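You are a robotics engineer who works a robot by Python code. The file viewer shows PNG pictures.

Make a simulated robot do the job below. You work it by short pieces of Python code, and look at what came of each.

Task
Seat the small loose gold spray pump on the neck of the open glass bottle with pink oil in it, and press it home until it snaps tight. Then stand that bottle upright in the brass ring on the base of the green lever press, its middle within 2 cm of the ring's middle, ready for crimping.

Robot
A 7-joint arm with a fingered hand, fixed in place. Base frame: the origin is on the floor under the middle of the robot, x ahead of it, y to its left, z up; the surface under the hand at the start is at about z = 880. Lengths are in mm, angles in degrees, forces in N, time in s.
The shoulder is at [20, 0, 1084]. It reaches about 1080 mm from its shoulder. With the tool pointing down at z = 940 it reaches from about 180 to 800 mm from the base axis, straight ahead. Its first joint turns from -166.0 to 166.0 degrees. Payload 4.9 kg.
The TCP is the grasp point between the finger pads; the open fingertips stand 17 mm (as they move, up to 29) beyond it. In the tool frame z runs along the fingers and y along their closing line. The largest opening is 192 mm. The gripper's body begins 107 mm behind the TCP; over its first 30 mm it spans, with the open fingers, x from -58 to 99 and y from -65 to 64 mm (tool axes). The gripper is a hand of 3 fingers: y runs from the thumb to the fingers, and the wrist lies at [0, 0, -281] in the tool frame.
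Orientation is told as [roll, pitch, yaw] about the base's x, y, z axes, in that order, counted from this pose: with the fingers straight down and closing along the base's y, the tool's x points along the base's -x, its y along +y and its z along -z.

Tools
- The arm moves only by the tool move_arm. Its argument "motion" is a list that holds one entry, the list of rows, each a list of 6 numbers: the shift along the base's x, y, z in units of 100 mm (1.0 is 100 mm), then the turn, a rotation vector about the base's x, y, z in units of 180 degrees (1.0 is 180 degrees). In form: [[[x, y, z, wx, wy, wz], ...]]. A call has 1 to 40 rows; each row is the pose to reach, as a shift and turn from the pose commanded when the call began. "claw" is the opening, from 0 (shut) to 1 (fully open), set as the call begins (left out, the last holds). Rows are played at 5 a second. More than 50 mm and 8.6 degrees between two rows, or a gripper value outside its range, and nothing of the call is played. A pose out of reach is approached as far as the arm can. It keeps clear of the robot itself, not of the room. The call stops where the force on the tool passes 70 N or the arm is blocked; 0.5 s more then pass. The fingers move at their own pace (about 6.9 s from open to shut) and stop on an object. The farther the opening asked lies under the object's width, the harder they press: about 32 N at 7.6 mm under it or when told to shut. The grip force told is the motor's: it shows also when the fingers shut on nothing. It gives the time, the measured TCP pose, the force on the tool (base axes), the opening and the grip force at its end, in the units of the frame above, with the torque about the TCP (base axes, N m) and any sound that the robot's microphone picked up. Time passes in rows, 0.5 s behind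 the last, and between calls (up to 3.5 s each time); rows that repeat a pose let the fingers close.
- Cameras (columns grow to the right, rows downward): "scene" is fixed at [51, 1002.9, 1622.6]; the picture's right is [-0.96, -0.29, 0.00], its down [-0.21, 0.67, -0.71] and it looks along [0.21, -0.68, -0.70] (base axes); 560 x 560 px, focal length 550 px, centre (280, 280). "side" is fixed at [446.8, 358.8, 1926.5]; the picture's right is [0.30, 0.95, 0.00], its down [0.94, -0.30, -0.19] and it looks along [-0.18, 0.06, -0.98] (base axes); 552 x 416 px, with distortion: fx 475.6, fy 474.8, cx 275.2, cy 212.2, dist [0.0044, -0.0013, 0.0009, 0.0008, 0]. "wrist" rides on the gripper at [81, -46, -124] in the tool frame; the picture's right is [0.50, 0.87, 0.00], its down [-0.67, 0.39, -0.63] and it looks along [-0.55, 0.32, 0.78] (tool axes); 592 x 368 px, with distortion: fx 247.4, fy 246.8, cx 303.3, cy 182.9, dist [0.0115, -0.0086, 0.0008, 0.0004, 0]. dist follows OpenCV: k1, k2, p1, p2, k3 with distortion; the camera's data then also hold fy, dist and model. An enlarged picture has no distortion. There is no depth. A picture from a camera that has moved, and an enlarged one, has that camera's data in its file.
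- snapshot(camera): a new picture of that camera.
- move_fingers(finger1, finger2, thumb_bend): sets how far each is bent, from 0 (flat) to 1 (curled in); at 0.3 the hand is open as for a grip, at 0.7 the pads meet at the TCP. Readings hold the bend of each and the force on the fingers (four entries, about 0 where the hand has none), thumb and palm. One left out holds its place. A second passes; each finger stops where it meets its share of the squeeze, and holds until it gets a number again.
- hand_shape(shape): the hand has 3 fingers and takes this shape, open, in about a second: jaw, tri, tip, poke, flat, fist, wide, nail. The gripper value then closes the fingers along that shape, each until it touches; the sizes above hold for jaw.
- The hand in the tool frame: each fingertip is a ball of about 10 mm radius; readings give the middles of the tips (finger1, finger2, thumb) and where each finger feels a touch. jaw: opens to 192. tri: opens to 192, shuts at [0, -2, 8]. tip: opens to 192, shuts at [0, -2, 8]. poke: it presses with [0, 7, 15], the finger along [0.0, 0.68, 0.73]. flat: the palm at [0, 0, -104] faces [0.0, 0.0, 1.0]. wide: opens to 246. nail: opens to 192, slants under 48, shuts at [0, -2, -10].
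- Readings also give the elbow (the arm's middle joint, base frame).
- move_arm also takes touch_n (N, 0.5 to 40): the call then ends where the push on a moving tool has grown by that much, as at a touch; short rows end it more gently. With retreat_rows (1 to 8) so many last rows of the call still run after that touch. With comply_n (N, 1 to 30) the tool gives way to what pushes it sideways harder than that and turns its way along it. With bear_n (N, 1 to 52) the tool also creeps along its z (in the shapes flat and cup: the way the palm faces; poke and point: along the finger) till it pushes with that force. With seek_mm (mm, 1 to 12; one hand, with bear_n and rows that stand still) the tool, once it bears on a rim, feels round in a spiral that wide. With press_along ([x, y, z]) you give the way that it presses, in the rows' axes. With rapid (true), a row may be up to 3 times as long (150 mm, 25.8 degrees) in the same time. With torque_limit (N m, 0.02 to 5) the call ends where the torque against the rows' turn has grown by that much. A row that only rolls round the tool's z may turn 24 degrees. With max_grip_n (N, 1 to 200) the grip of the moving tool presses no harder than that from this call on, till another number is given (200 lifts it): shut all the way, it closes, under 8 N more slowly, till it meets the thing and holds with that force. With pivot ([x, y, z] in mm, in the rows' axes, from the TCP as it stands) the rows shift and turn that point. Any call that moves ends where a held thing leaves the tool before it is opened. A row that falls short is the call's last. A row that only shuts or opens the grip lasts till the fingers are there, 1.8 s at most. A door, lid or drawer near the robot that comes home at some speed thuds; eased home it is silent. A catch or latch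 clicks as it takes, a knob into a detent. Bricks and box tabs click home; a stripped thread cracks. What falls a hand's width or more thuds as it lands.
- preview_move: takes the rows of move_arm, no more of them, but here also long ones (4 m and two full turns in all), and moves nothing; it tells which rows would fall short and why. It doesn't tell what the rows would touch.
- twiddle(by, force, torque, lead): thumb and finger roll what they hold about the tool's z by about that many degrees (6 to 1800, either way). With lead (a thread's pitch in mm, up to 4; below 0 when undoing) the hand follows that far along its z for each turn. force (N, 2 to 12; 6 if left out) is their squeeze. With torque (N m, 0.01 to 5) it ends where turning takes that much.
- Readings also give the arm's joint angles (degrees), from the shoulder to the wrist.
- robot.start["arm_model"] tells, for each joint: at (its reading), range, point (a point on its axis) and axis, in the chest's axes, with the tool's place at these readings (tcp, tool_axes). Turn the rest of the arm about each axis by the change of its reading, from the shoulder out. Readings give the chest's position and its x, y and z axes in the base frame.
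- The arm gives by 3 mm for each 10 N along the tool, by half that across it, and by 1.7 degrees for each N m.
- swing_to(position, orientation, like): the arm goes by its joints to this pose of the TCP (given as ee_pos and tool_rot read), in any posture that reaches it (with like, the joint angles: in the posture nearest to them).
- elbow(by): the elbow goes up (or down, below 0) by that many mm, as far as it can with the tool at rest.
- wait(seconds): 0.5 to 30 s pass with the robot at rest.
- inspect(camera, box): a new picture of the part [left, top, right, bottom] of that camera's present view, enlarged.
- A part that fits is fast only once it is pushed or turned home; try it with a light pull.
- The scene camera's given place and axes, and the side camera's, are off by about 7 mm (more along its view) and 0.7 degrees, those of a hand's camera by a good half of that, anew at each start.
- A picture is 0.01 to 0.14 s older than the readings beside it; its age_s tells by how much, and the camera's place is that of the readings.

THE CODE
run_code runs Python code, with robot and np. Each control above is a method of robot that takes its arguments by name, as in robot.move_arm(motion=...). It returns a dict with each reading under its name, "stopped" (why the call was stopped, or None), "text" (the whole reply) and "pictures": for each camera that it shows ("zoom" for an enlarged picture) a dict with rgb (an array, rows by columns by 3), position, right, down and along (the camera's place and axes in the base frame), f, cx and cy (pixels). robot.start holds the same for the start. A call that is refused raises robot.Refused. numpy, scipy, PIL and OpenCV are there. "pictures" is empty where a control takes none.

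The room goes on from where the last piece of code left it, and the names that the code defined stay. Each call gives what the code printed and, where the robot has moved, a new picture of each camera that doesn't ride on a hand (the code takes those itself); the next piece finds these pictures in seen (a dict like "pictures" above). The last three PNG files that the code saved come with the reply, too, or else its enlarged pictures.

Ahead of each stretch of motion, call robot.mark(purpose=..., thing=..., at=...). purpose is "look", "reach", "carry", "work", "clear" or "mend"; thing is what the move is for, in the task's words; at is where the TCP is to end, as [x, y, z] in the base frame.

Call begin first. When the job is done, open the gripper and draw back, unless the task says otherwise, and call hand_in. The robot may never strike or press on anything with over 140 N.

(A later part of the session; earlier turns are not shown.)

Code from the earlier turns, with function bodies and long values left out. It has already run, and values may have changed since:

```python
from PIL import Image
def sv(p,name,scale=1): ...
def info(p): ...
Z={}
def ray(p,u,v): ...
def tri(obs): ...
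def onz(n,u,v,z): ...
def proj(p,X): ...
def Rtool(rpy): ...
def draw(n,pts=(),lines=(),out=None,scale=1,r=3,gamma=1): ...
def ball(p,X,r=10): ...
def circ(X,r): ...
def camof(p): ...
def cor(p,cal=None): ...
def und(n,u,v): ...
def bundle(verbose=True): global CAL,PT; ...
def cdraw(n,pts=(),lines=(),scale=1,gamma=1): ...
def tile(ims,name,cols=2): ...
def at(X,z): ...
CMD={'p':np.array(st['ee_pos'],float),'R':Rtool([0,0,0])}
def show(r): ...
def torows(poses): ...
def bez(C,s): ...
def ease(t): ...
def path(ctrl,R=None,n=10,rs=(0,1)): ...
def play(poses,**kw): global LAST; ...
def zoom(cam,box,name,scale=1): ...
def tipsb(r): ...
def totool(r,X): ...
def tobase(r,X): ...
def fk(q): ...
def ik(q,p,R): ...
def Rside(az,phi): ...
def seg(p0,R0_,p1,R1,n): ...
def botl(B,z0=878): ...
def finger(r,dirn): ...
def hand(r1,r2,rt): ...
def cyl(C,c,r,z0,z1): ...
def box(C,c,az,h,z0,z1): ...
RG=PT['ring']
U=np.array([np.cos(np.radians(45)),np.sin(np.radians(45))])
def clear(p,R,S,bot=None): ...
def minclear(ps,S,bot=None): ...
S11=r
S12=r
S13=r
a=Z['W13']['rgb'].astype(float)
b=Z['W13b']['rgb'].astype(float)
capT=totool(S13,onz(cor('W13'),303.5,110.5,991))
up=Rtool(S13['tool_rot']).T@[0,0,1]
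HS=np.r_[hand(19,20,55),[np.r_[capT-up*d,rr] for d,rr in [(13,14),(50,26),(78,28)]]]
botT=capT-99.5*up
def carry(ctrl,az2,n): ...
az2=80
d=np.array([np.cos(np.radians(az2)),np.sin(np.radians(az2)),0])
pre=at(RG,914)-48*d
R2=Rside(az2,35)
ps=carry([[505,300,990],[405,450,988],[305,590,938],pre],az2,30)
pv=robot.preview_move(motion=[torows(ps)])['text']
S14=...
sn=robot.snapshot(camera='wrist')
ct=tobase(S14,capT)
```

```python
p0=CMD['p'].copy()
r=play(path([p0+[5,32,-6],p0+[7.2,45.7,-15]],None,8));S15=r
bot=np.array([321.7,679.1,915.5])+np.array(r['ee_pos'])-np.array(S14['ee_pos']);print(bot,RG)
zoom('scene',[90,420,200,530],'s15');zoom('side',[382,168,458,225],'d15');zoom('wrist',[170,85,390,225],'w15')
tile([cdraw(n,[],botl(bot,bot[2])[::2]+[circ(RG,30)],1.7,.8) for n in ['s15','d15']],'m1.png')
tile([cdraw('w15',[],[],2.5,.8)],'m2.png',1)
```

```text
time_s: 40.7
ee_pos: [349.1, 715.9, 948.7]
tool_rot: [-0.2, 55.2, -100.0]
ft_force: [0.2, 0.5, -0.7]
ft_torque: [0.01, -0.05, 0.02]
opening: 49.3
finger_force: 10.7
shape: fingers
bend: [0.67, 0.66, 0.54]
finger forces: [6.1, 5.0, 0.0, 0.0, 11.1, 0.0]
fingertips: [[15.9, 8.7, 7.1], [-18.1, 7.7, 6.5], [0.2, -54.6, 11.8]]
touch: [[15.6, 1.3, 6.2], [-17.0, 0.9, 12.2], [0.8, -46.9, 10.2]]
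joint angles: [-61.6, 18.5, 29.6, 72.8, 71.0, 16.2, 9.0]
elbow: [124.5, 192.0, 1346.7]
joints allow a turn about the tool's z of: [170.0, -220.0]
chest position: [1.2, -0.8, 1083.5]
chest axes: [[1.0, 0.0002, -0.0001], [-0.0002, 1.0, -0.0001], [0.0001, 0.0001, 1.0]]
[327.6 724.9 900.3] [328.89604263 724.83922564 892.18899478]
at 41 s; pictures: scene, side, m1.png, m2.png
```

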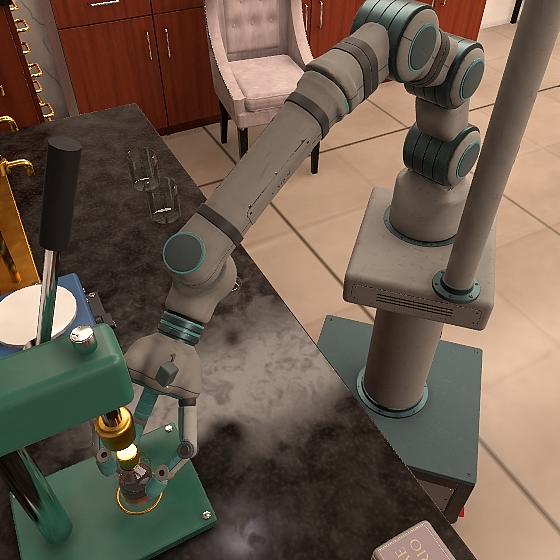

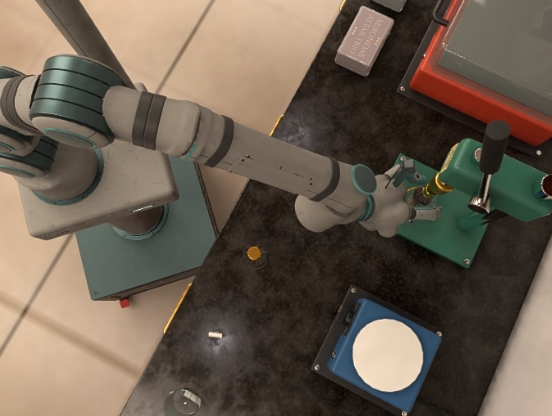

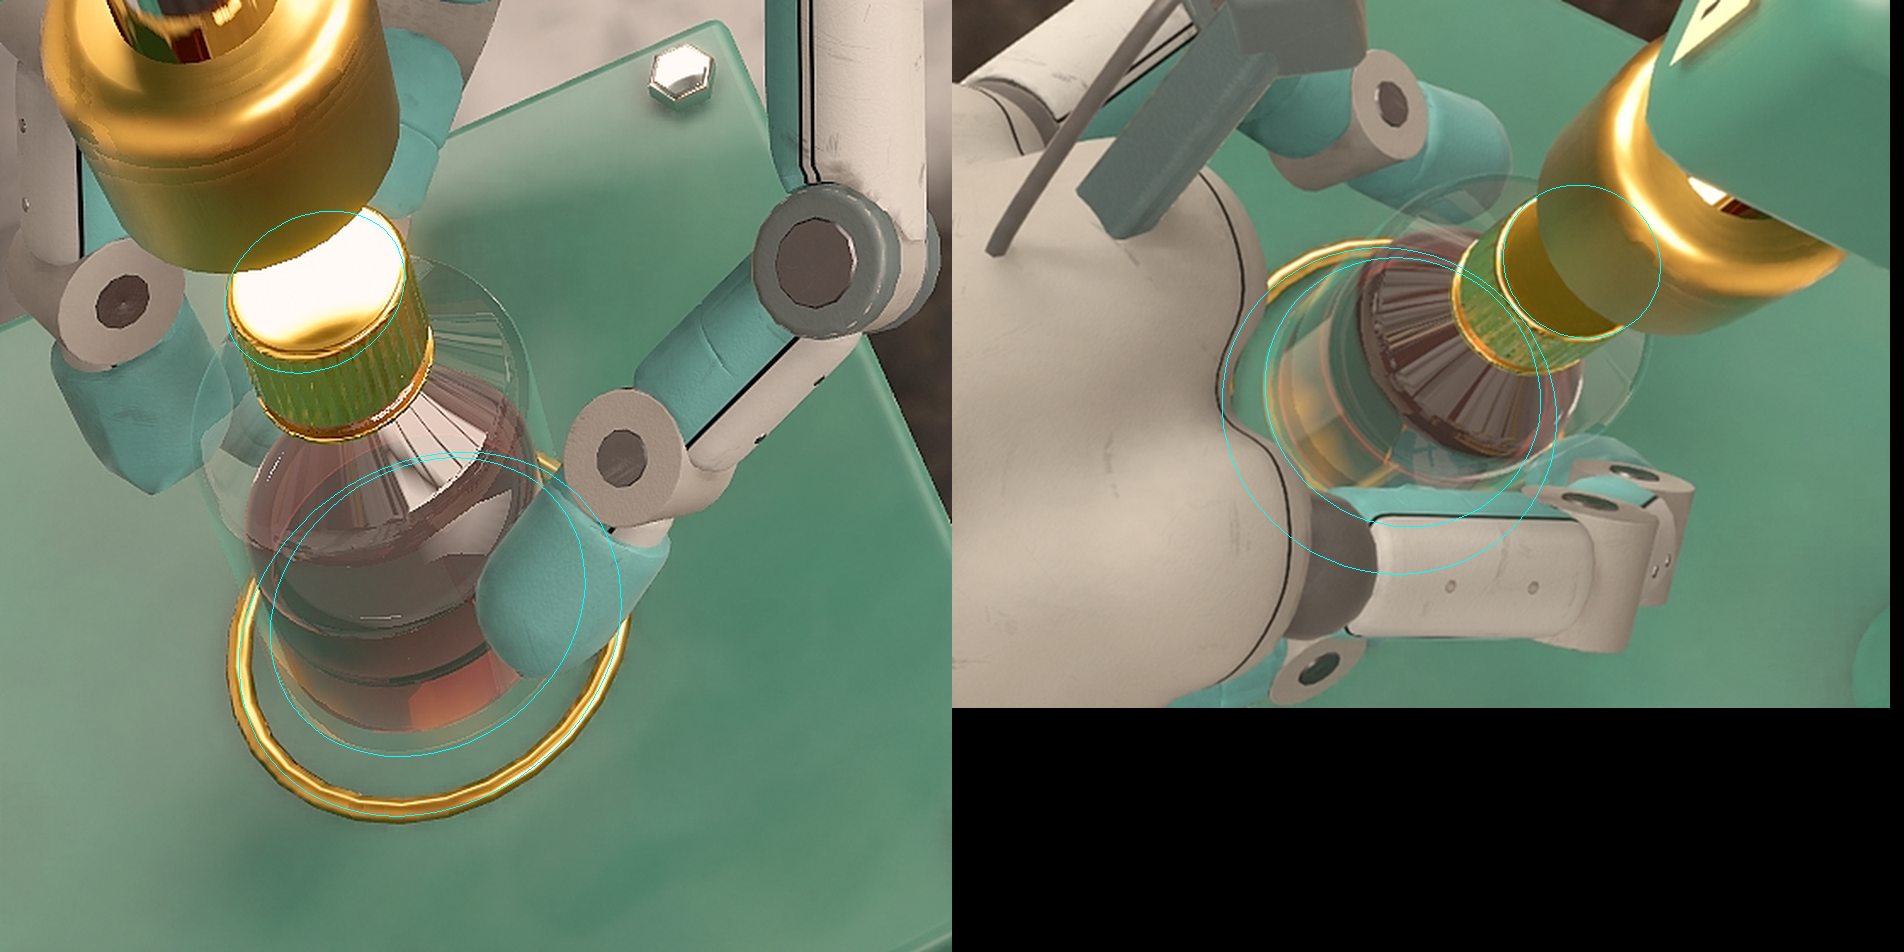

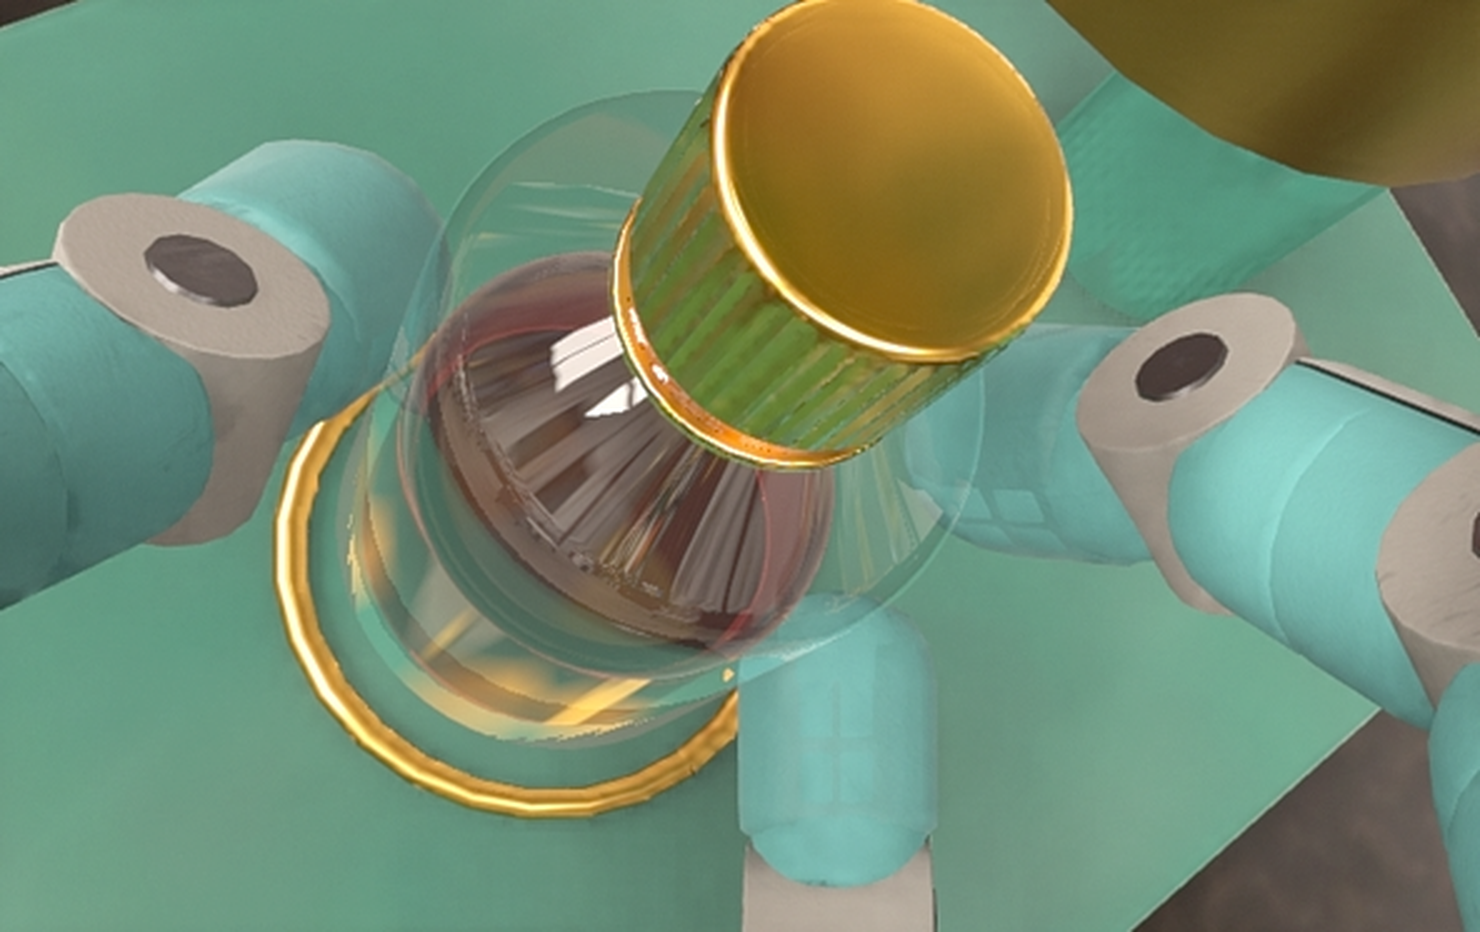

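```python
p0=CMD['p'].copy()
ps=[(p0+[min(1.5,.5*k),0,-1.5*k],CMD['R']) for k in range(1,11)]
r=play(ps,touch_n=2.5);S16=r
zoom('scene',[90,420,200,530],'s16');zoom('side',[382,168,458,225],'d16');zoom('wrist',[170,85,390,225],'w16')
tile([cdraw(n,[],botl(RG,891.5)[::2],1.7,.8) for n in ['s16','d16']],'m1.png')
tile([cdraw('w16',[],[],2,.8)],'m2.png',1)
```

```text
time_s: 42.6
ee_pos: [349.9, 716.2, 940.9]
tool_rot: [-0.4, 55.1, -100.2]
ft_force: [0.9, -0.1, 0.0]
ft_torque: [0.01, -0.03, -0.02]
opening: 49.3
finger_force: 11.5
shape: fingers
bend: [0.67, 0.66, 0.54]
finger forces: [6.1, 5.7, 0.1, 0.0, 11.4, 0.0]
fingertips: [[15.9, 8.7, 7.1], [-18.1, 7.7, 6.5], [0.2, -54.6, 11.8]]
touch: [[15.4, 0.4, 6.3], [-17.4, 1.3, 11.4], [0.2, -46.9, 10.7]]
joint angles: [-61.2, 18.9, 30.5, 71.8, 72.2, 16.4, 7.6]
elbow: [125.1, 198.2, 1342.5]
joints allow a turn about the tool's z of: [170.0, -220.0]
chest position: [1.2, -0.8, 1083.5]
chest axes: [[1.0, 0.0002, 0.0], [-0.0002, 1.0, -0.0001], [0.0, 0.0001, 1.0]]
stopped in row 7: the force on the tool changed by as much as was asked; the commanded pose now lies on the row's line, as far along as the tool got
at 43 s; pictures: scene, side, m1.png, m2.png
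```

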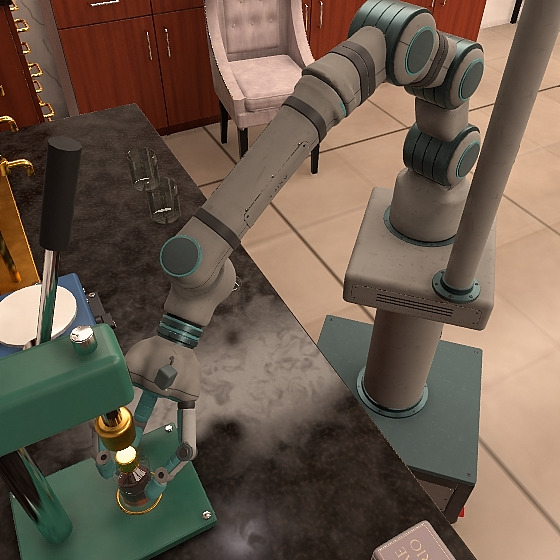

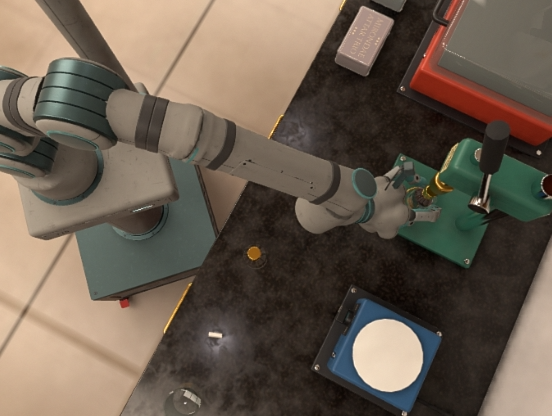

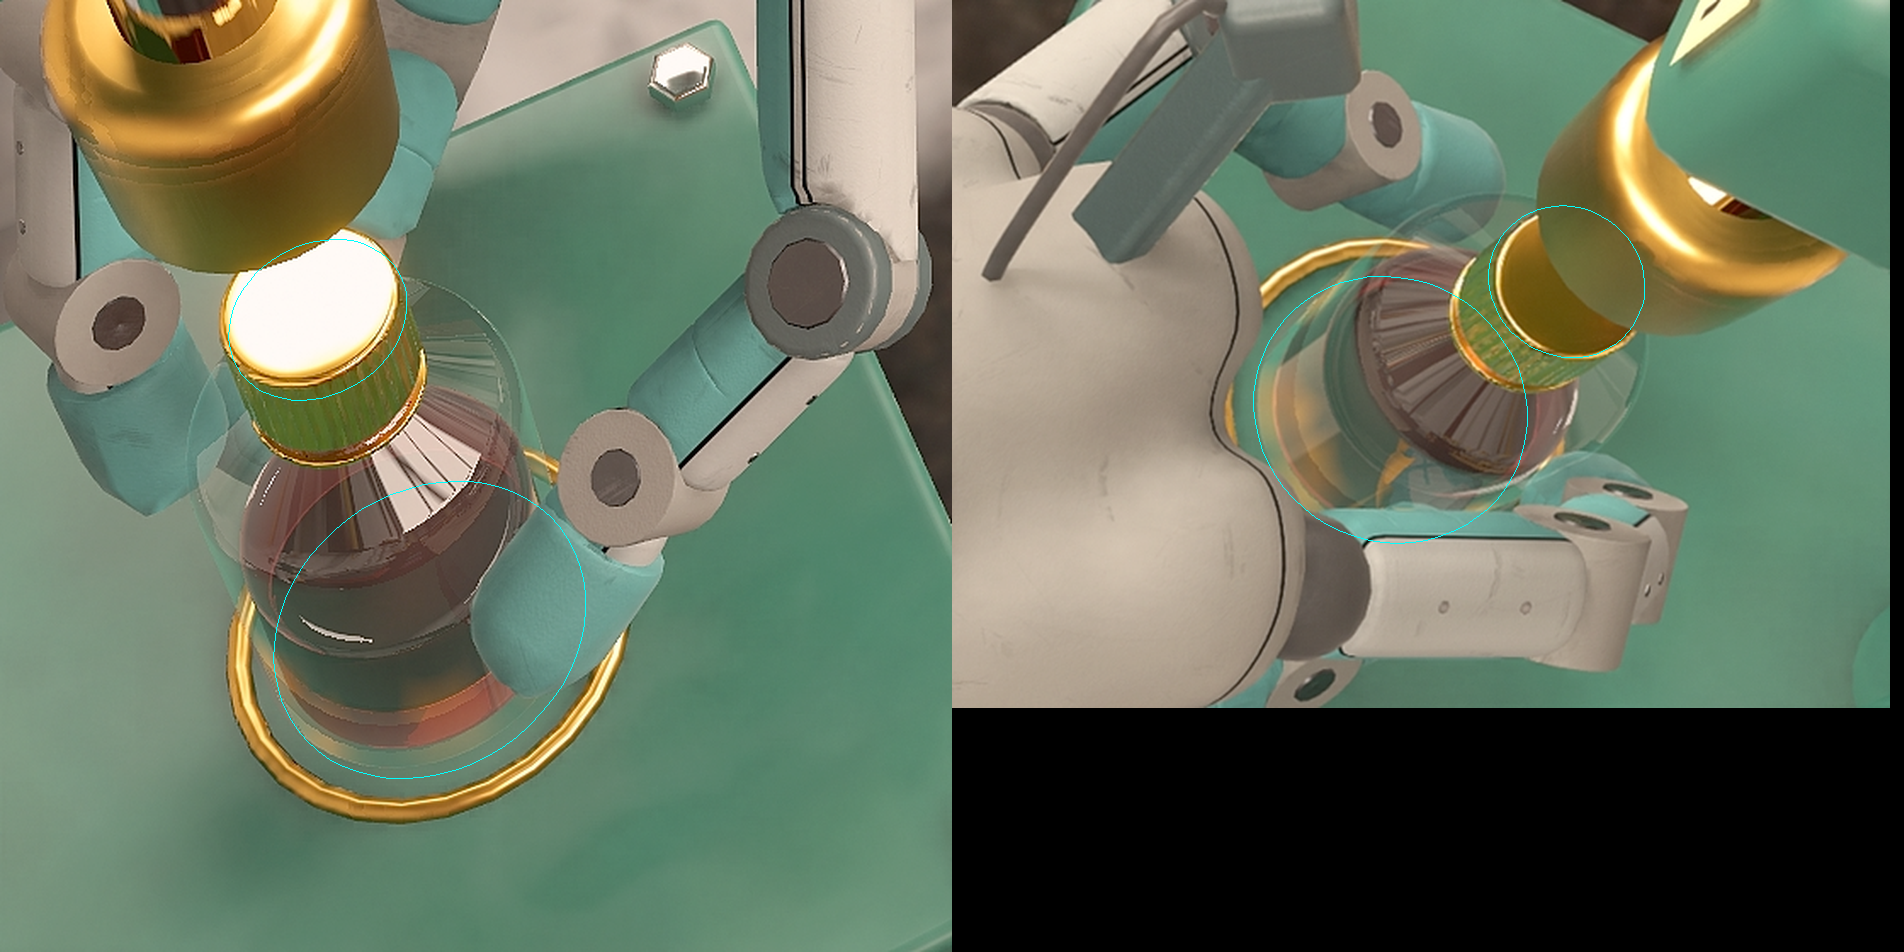

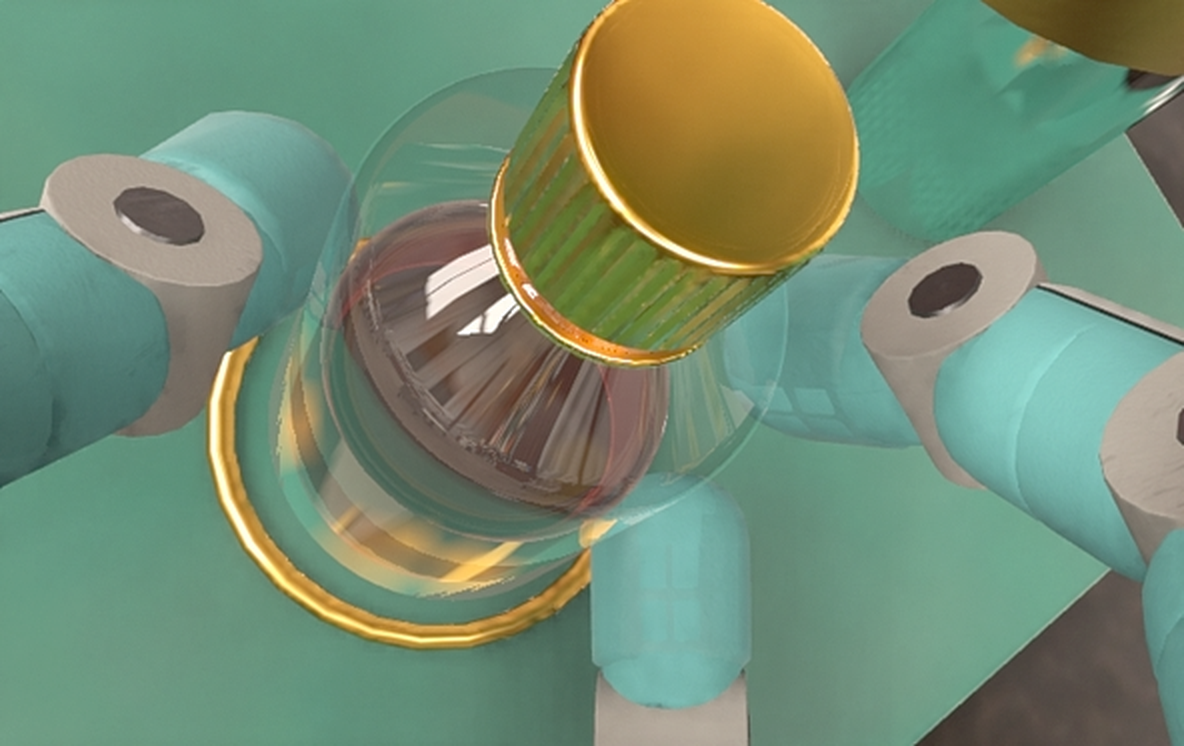

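```python
CMD['p']=np.array(S16['ee_pos'],float)
robot.mark(purpose='clear',thing='glass bottle with pink oil',at=[330,580,1020])
r=robot.move_fingers(finger1=0.62,finger2=0.62,thumb_bend=0.43);print(r['text']);S17=r
zoom('scene',[90,420,200,530],'s17');zoom('side',[382,168,458,225],'d17');zoom('wrist',[150,70,400,230],'w17')
tile([cdraw(n,[],botl(RG,892.5)[::2],1.4,.8) for n in ['s17','d17']],'m1.png')
tile([cdraw('w17',[],[],2,.8)],'m2.png',1)
yv=R2[:,1];p0=CMD['p'].copy()
ps=path([p0+10*yv-15*d+[0,0,5],p0+10*yv-90*d+[0,0,12],p0+5*yv-140*d+[0,0,80]],None,14)
print(minclear(ps,hand(29,29,78),at(RG,892)));print([clear(p,R,hand(29,29,78),at(RG,892))['bottle'] for p,R in ps])
print(robot.preview_move(motion=[torows(ps)])['text'])
```

```text
time_s: 43.8
ee_pos: [349.9, 716.4, 941.0]
tool_rot: [-0.3, 55.2, -100.1]
ft_force: [0.4, 1.5, 0.0]
mean force: [-0.36, -0.15, -0.03]
ft_torque: [-0.02, 0.03, 0.05]
opening: 77.6
finger_force: 0.1
shape: fingers
bend: [0.62, 0.62, 0.43]
finger forces: [0.0, 0.0, 0.1, 0.0, 0.1, 0.0]
fingertips: [[25.4, 14.4, 7.8], [-24.9, 14.0, 7.4], [0.1, -74.8, 7.5]]
joint angles: [-61.2, 18.9, 30.6, 71.8, 72.3, 16.3, 7.4]
elbow: [125.9, 193.2, 1342.3]
chest position: [1.2, -0.8, 1083.5]
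chest axes: [[1.0, 0.0002, 0.0], [-0.0002, 1.0, -0.0001], [0.0, 0.0001, 1.0]]
{'table': (23, 0), 'bar': (281, 7), 'beaker': (317, 9), 'capped': (94, 6), 'stirrer': (82, 8), 'pbase': (4, 0), 'die': (23, 0), 'head': (21, 0), 'col': (49, 0), 'hub': (81, 0), 'bottle': (5, 0)}
[5, 6, 6, 7, 10, 18, 30, 46, 64, 82, 96, 107, 114, 117]
every row is in reach
fingertips at the last pose, as now bent (base frame): [[349.0, 595.0, 1037.0], [344.0, 567.0, 997.0], [259.0, 596.0, 1017.0]]
at 44 s; pictures: scene, side, m1.png, m2.png
```

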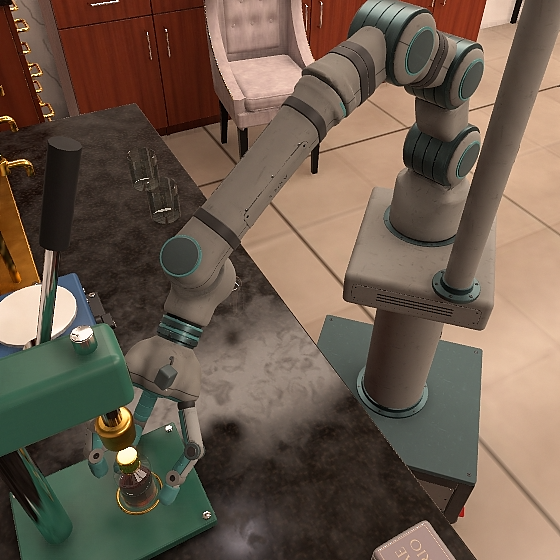

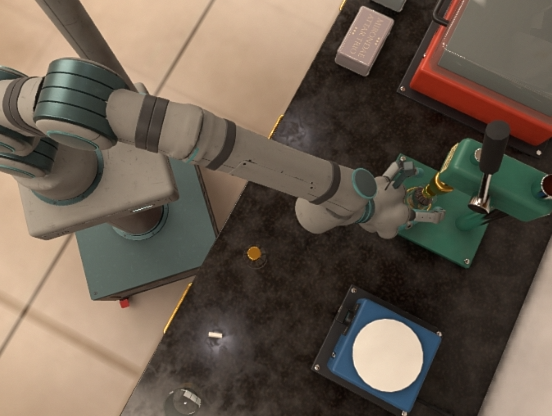

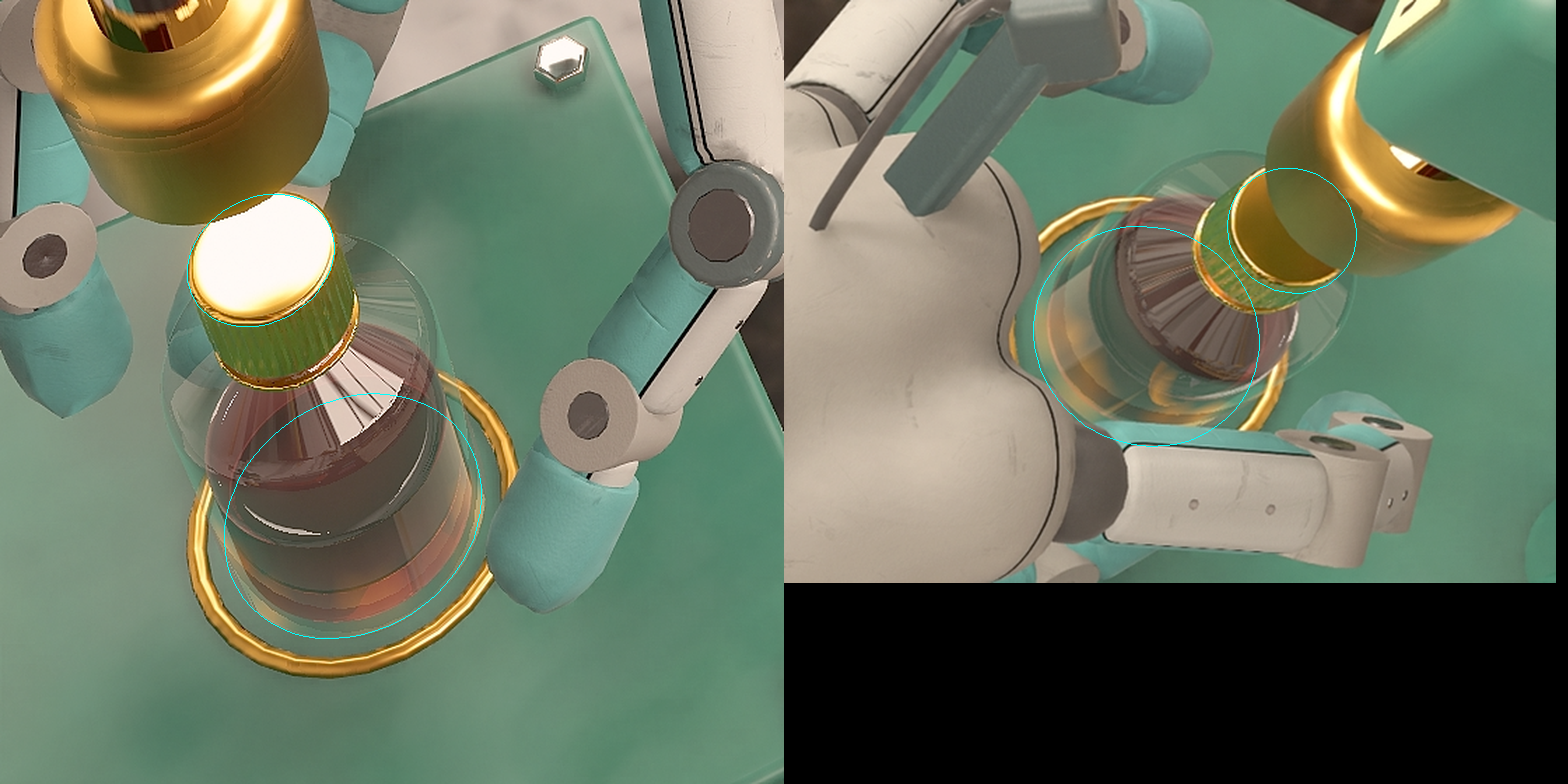

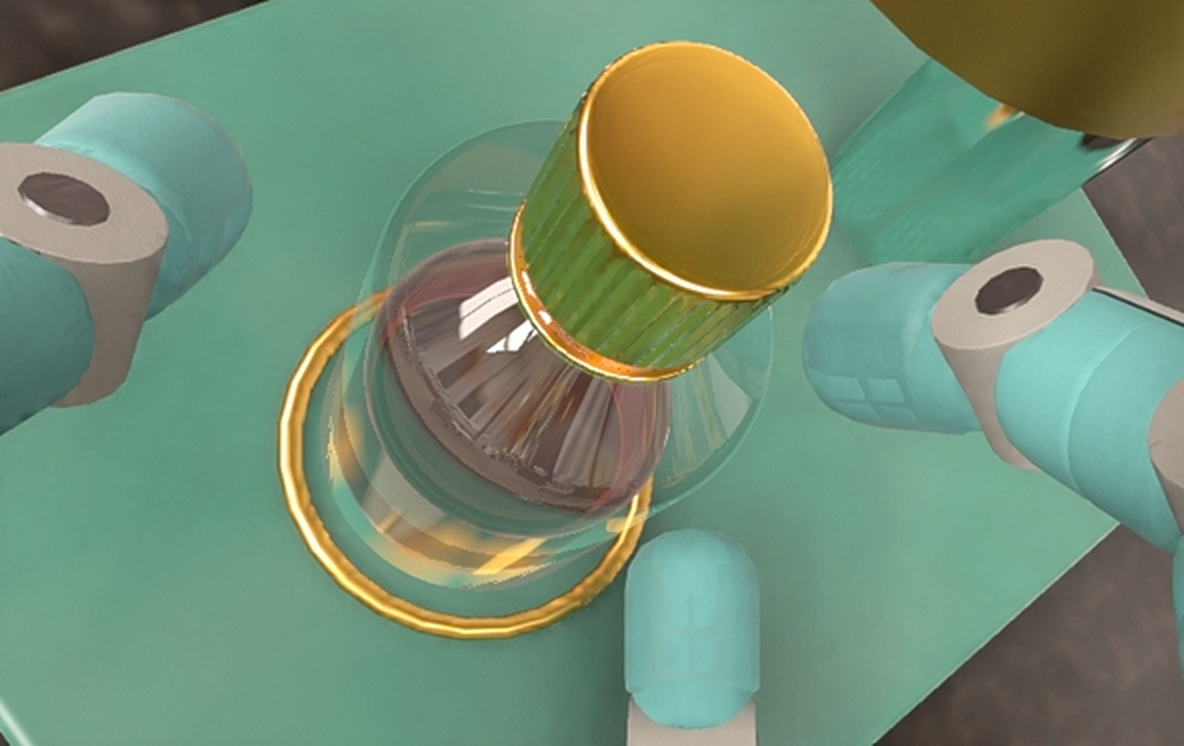

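```python
ps=path([p0+7*yv-15*d+[0,0,6],p0+7*yv-90*d+[0,0,12],p0-140*d+[0,0,80]],None,14)
robot.mark(purpose='clear',thing='glass bottle with pink oil',at=[float(v) for v in ps[-1][0].round(1)])
r=play(ps)
zoom('scene',[90,420,200,530],'s18');zoom('side',[382,168,458,225],'d18');zoom('scene',[115,135,275,315],'s18b');Z['W18']=robot.snapshot(camera='wrist')['pictures']['wrist']
tile([cdraw(n,[],botl(RG,892.5)[::2],1.3,.8) for n in ['s18','d18']]+[cdraw('s18b',[],[circ(PT['captop'],13),circ(PT['white'],4),circ([575.2,127.1,880],35)],1.3),cdraw('W18',[],[],1.3)],'m1.png')
```

```text
time_s: 47.1
ee_pos: [327.8, 578.2, 1022.1]
tool_rot: [0.0, 54.9, -99.8]
ft_force: [0.5, 0.2, 0.3]
ft_torque: [0.02, -0.01, -0.02]
opening: 77.6
finger_force: 0.0
shape: fingers
bend: [0.62, 0.62, 0.44]
finger forces: [0.0, 0.0, 0.0, 0.1, 0.0, 0.0]
fingertips: [[25.4, 14.4, 7.8], [-24.9, 14.0, 7.4], [0.1, -74.8, 7.5]]
joint angles: [-56.0, -7.3, 31.1, 95.8, 68.6, 21.0, 8.3]
elbow: [67.8, 71.4, 1412.8]
joints allow a turn about the tool's z of: [170.0, -210.0]
chest position: [1.2, -0.8, 1083.5]
chest axes: [[1.0, 0.0002, 0.0], [-0.0002, 1.0, -0.0001], [0.0, 0.0001, 1.0]]
at 47 s; pictures: scene, side, m1.png
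```

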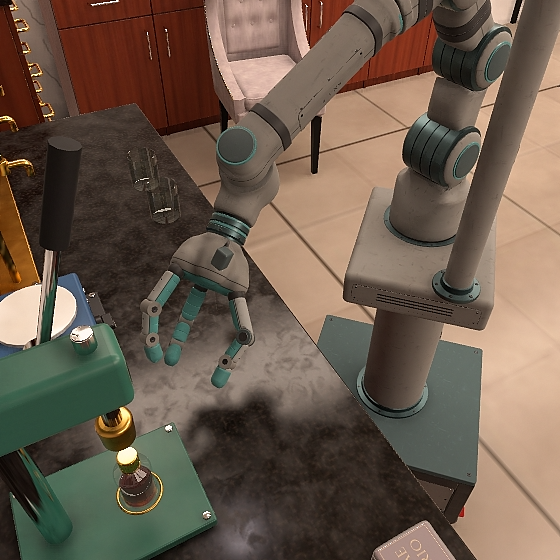

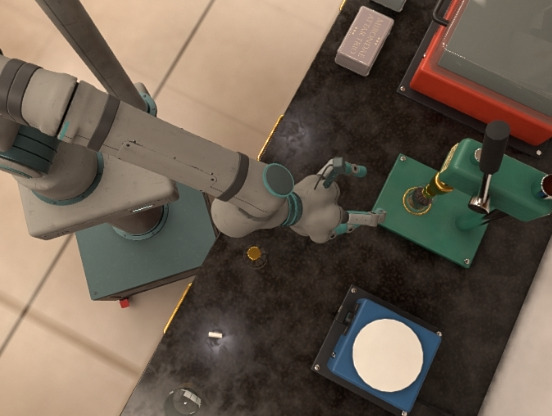

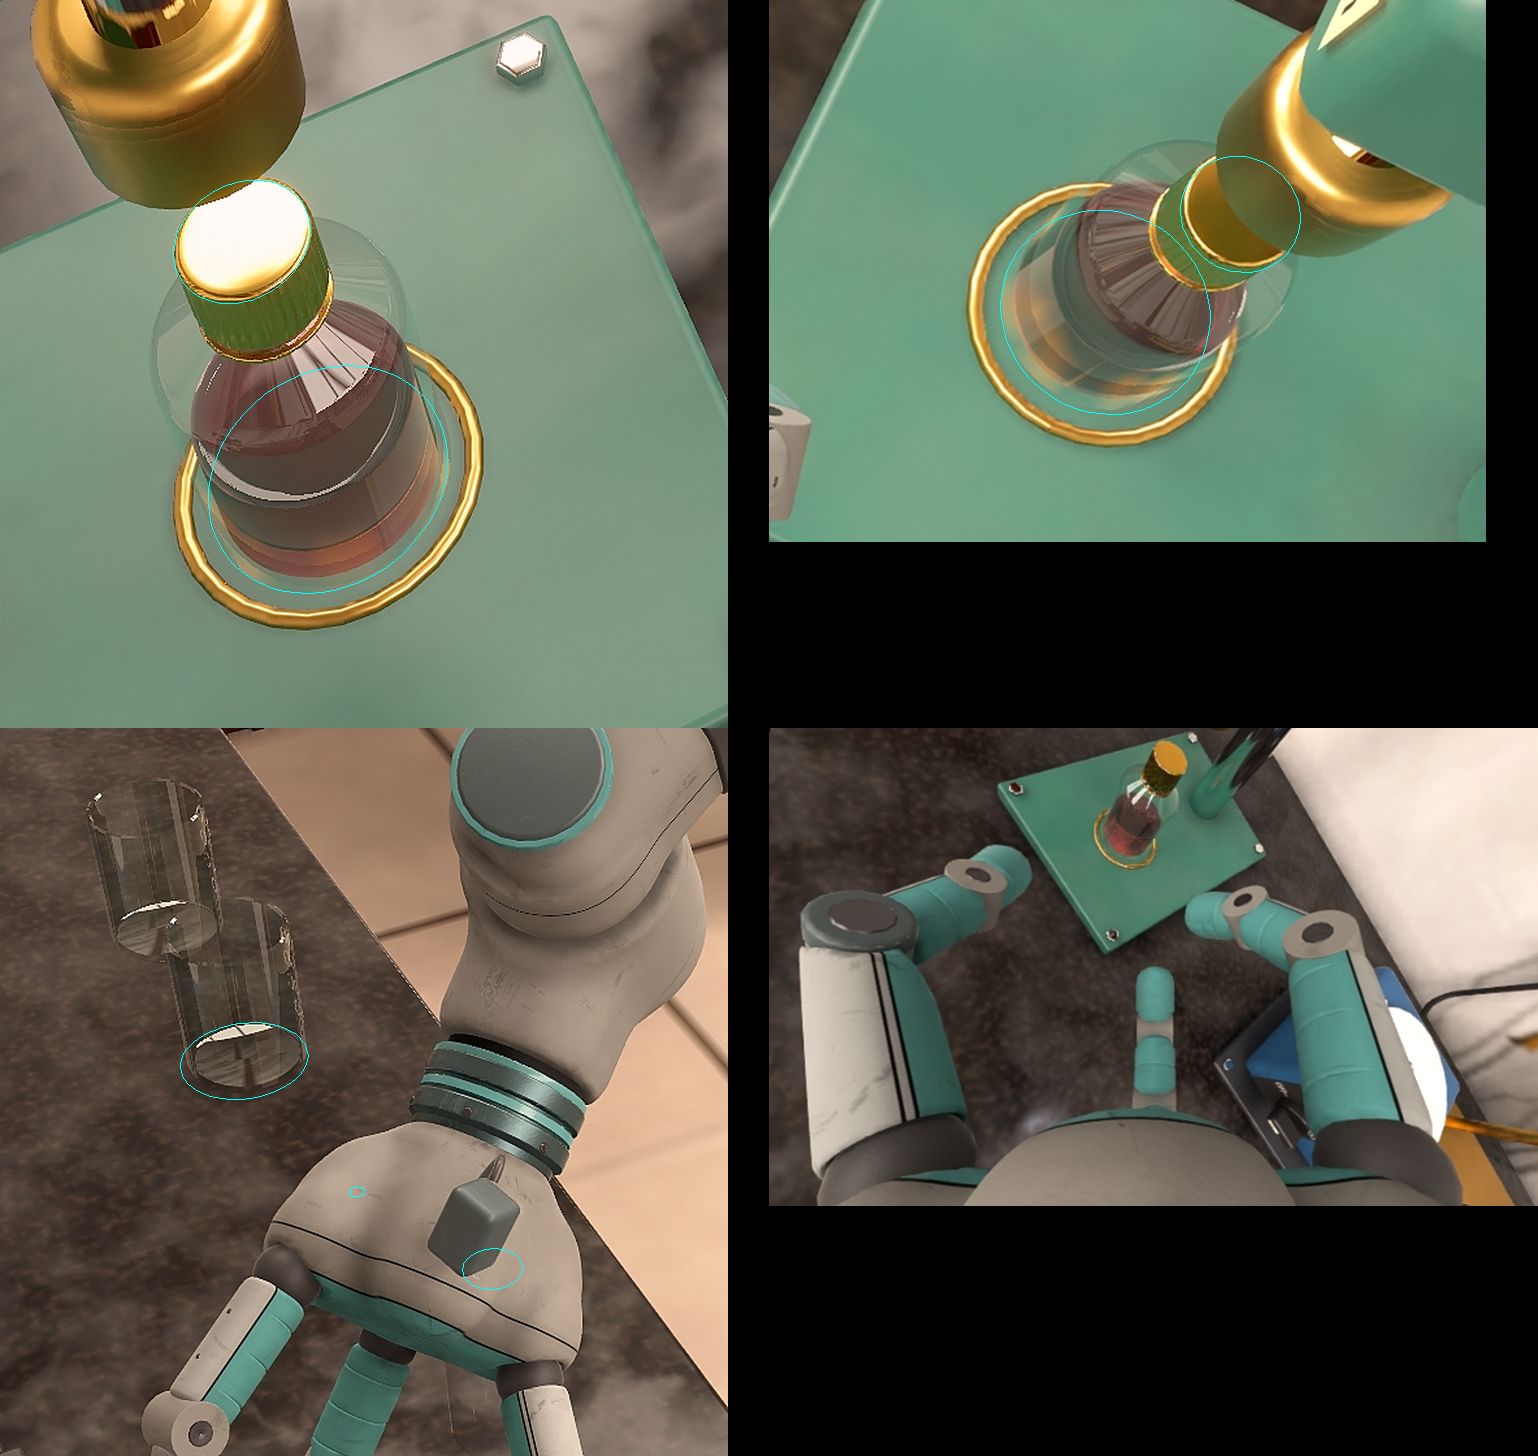

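Request:
hand_in()

```text
Handed in.
```

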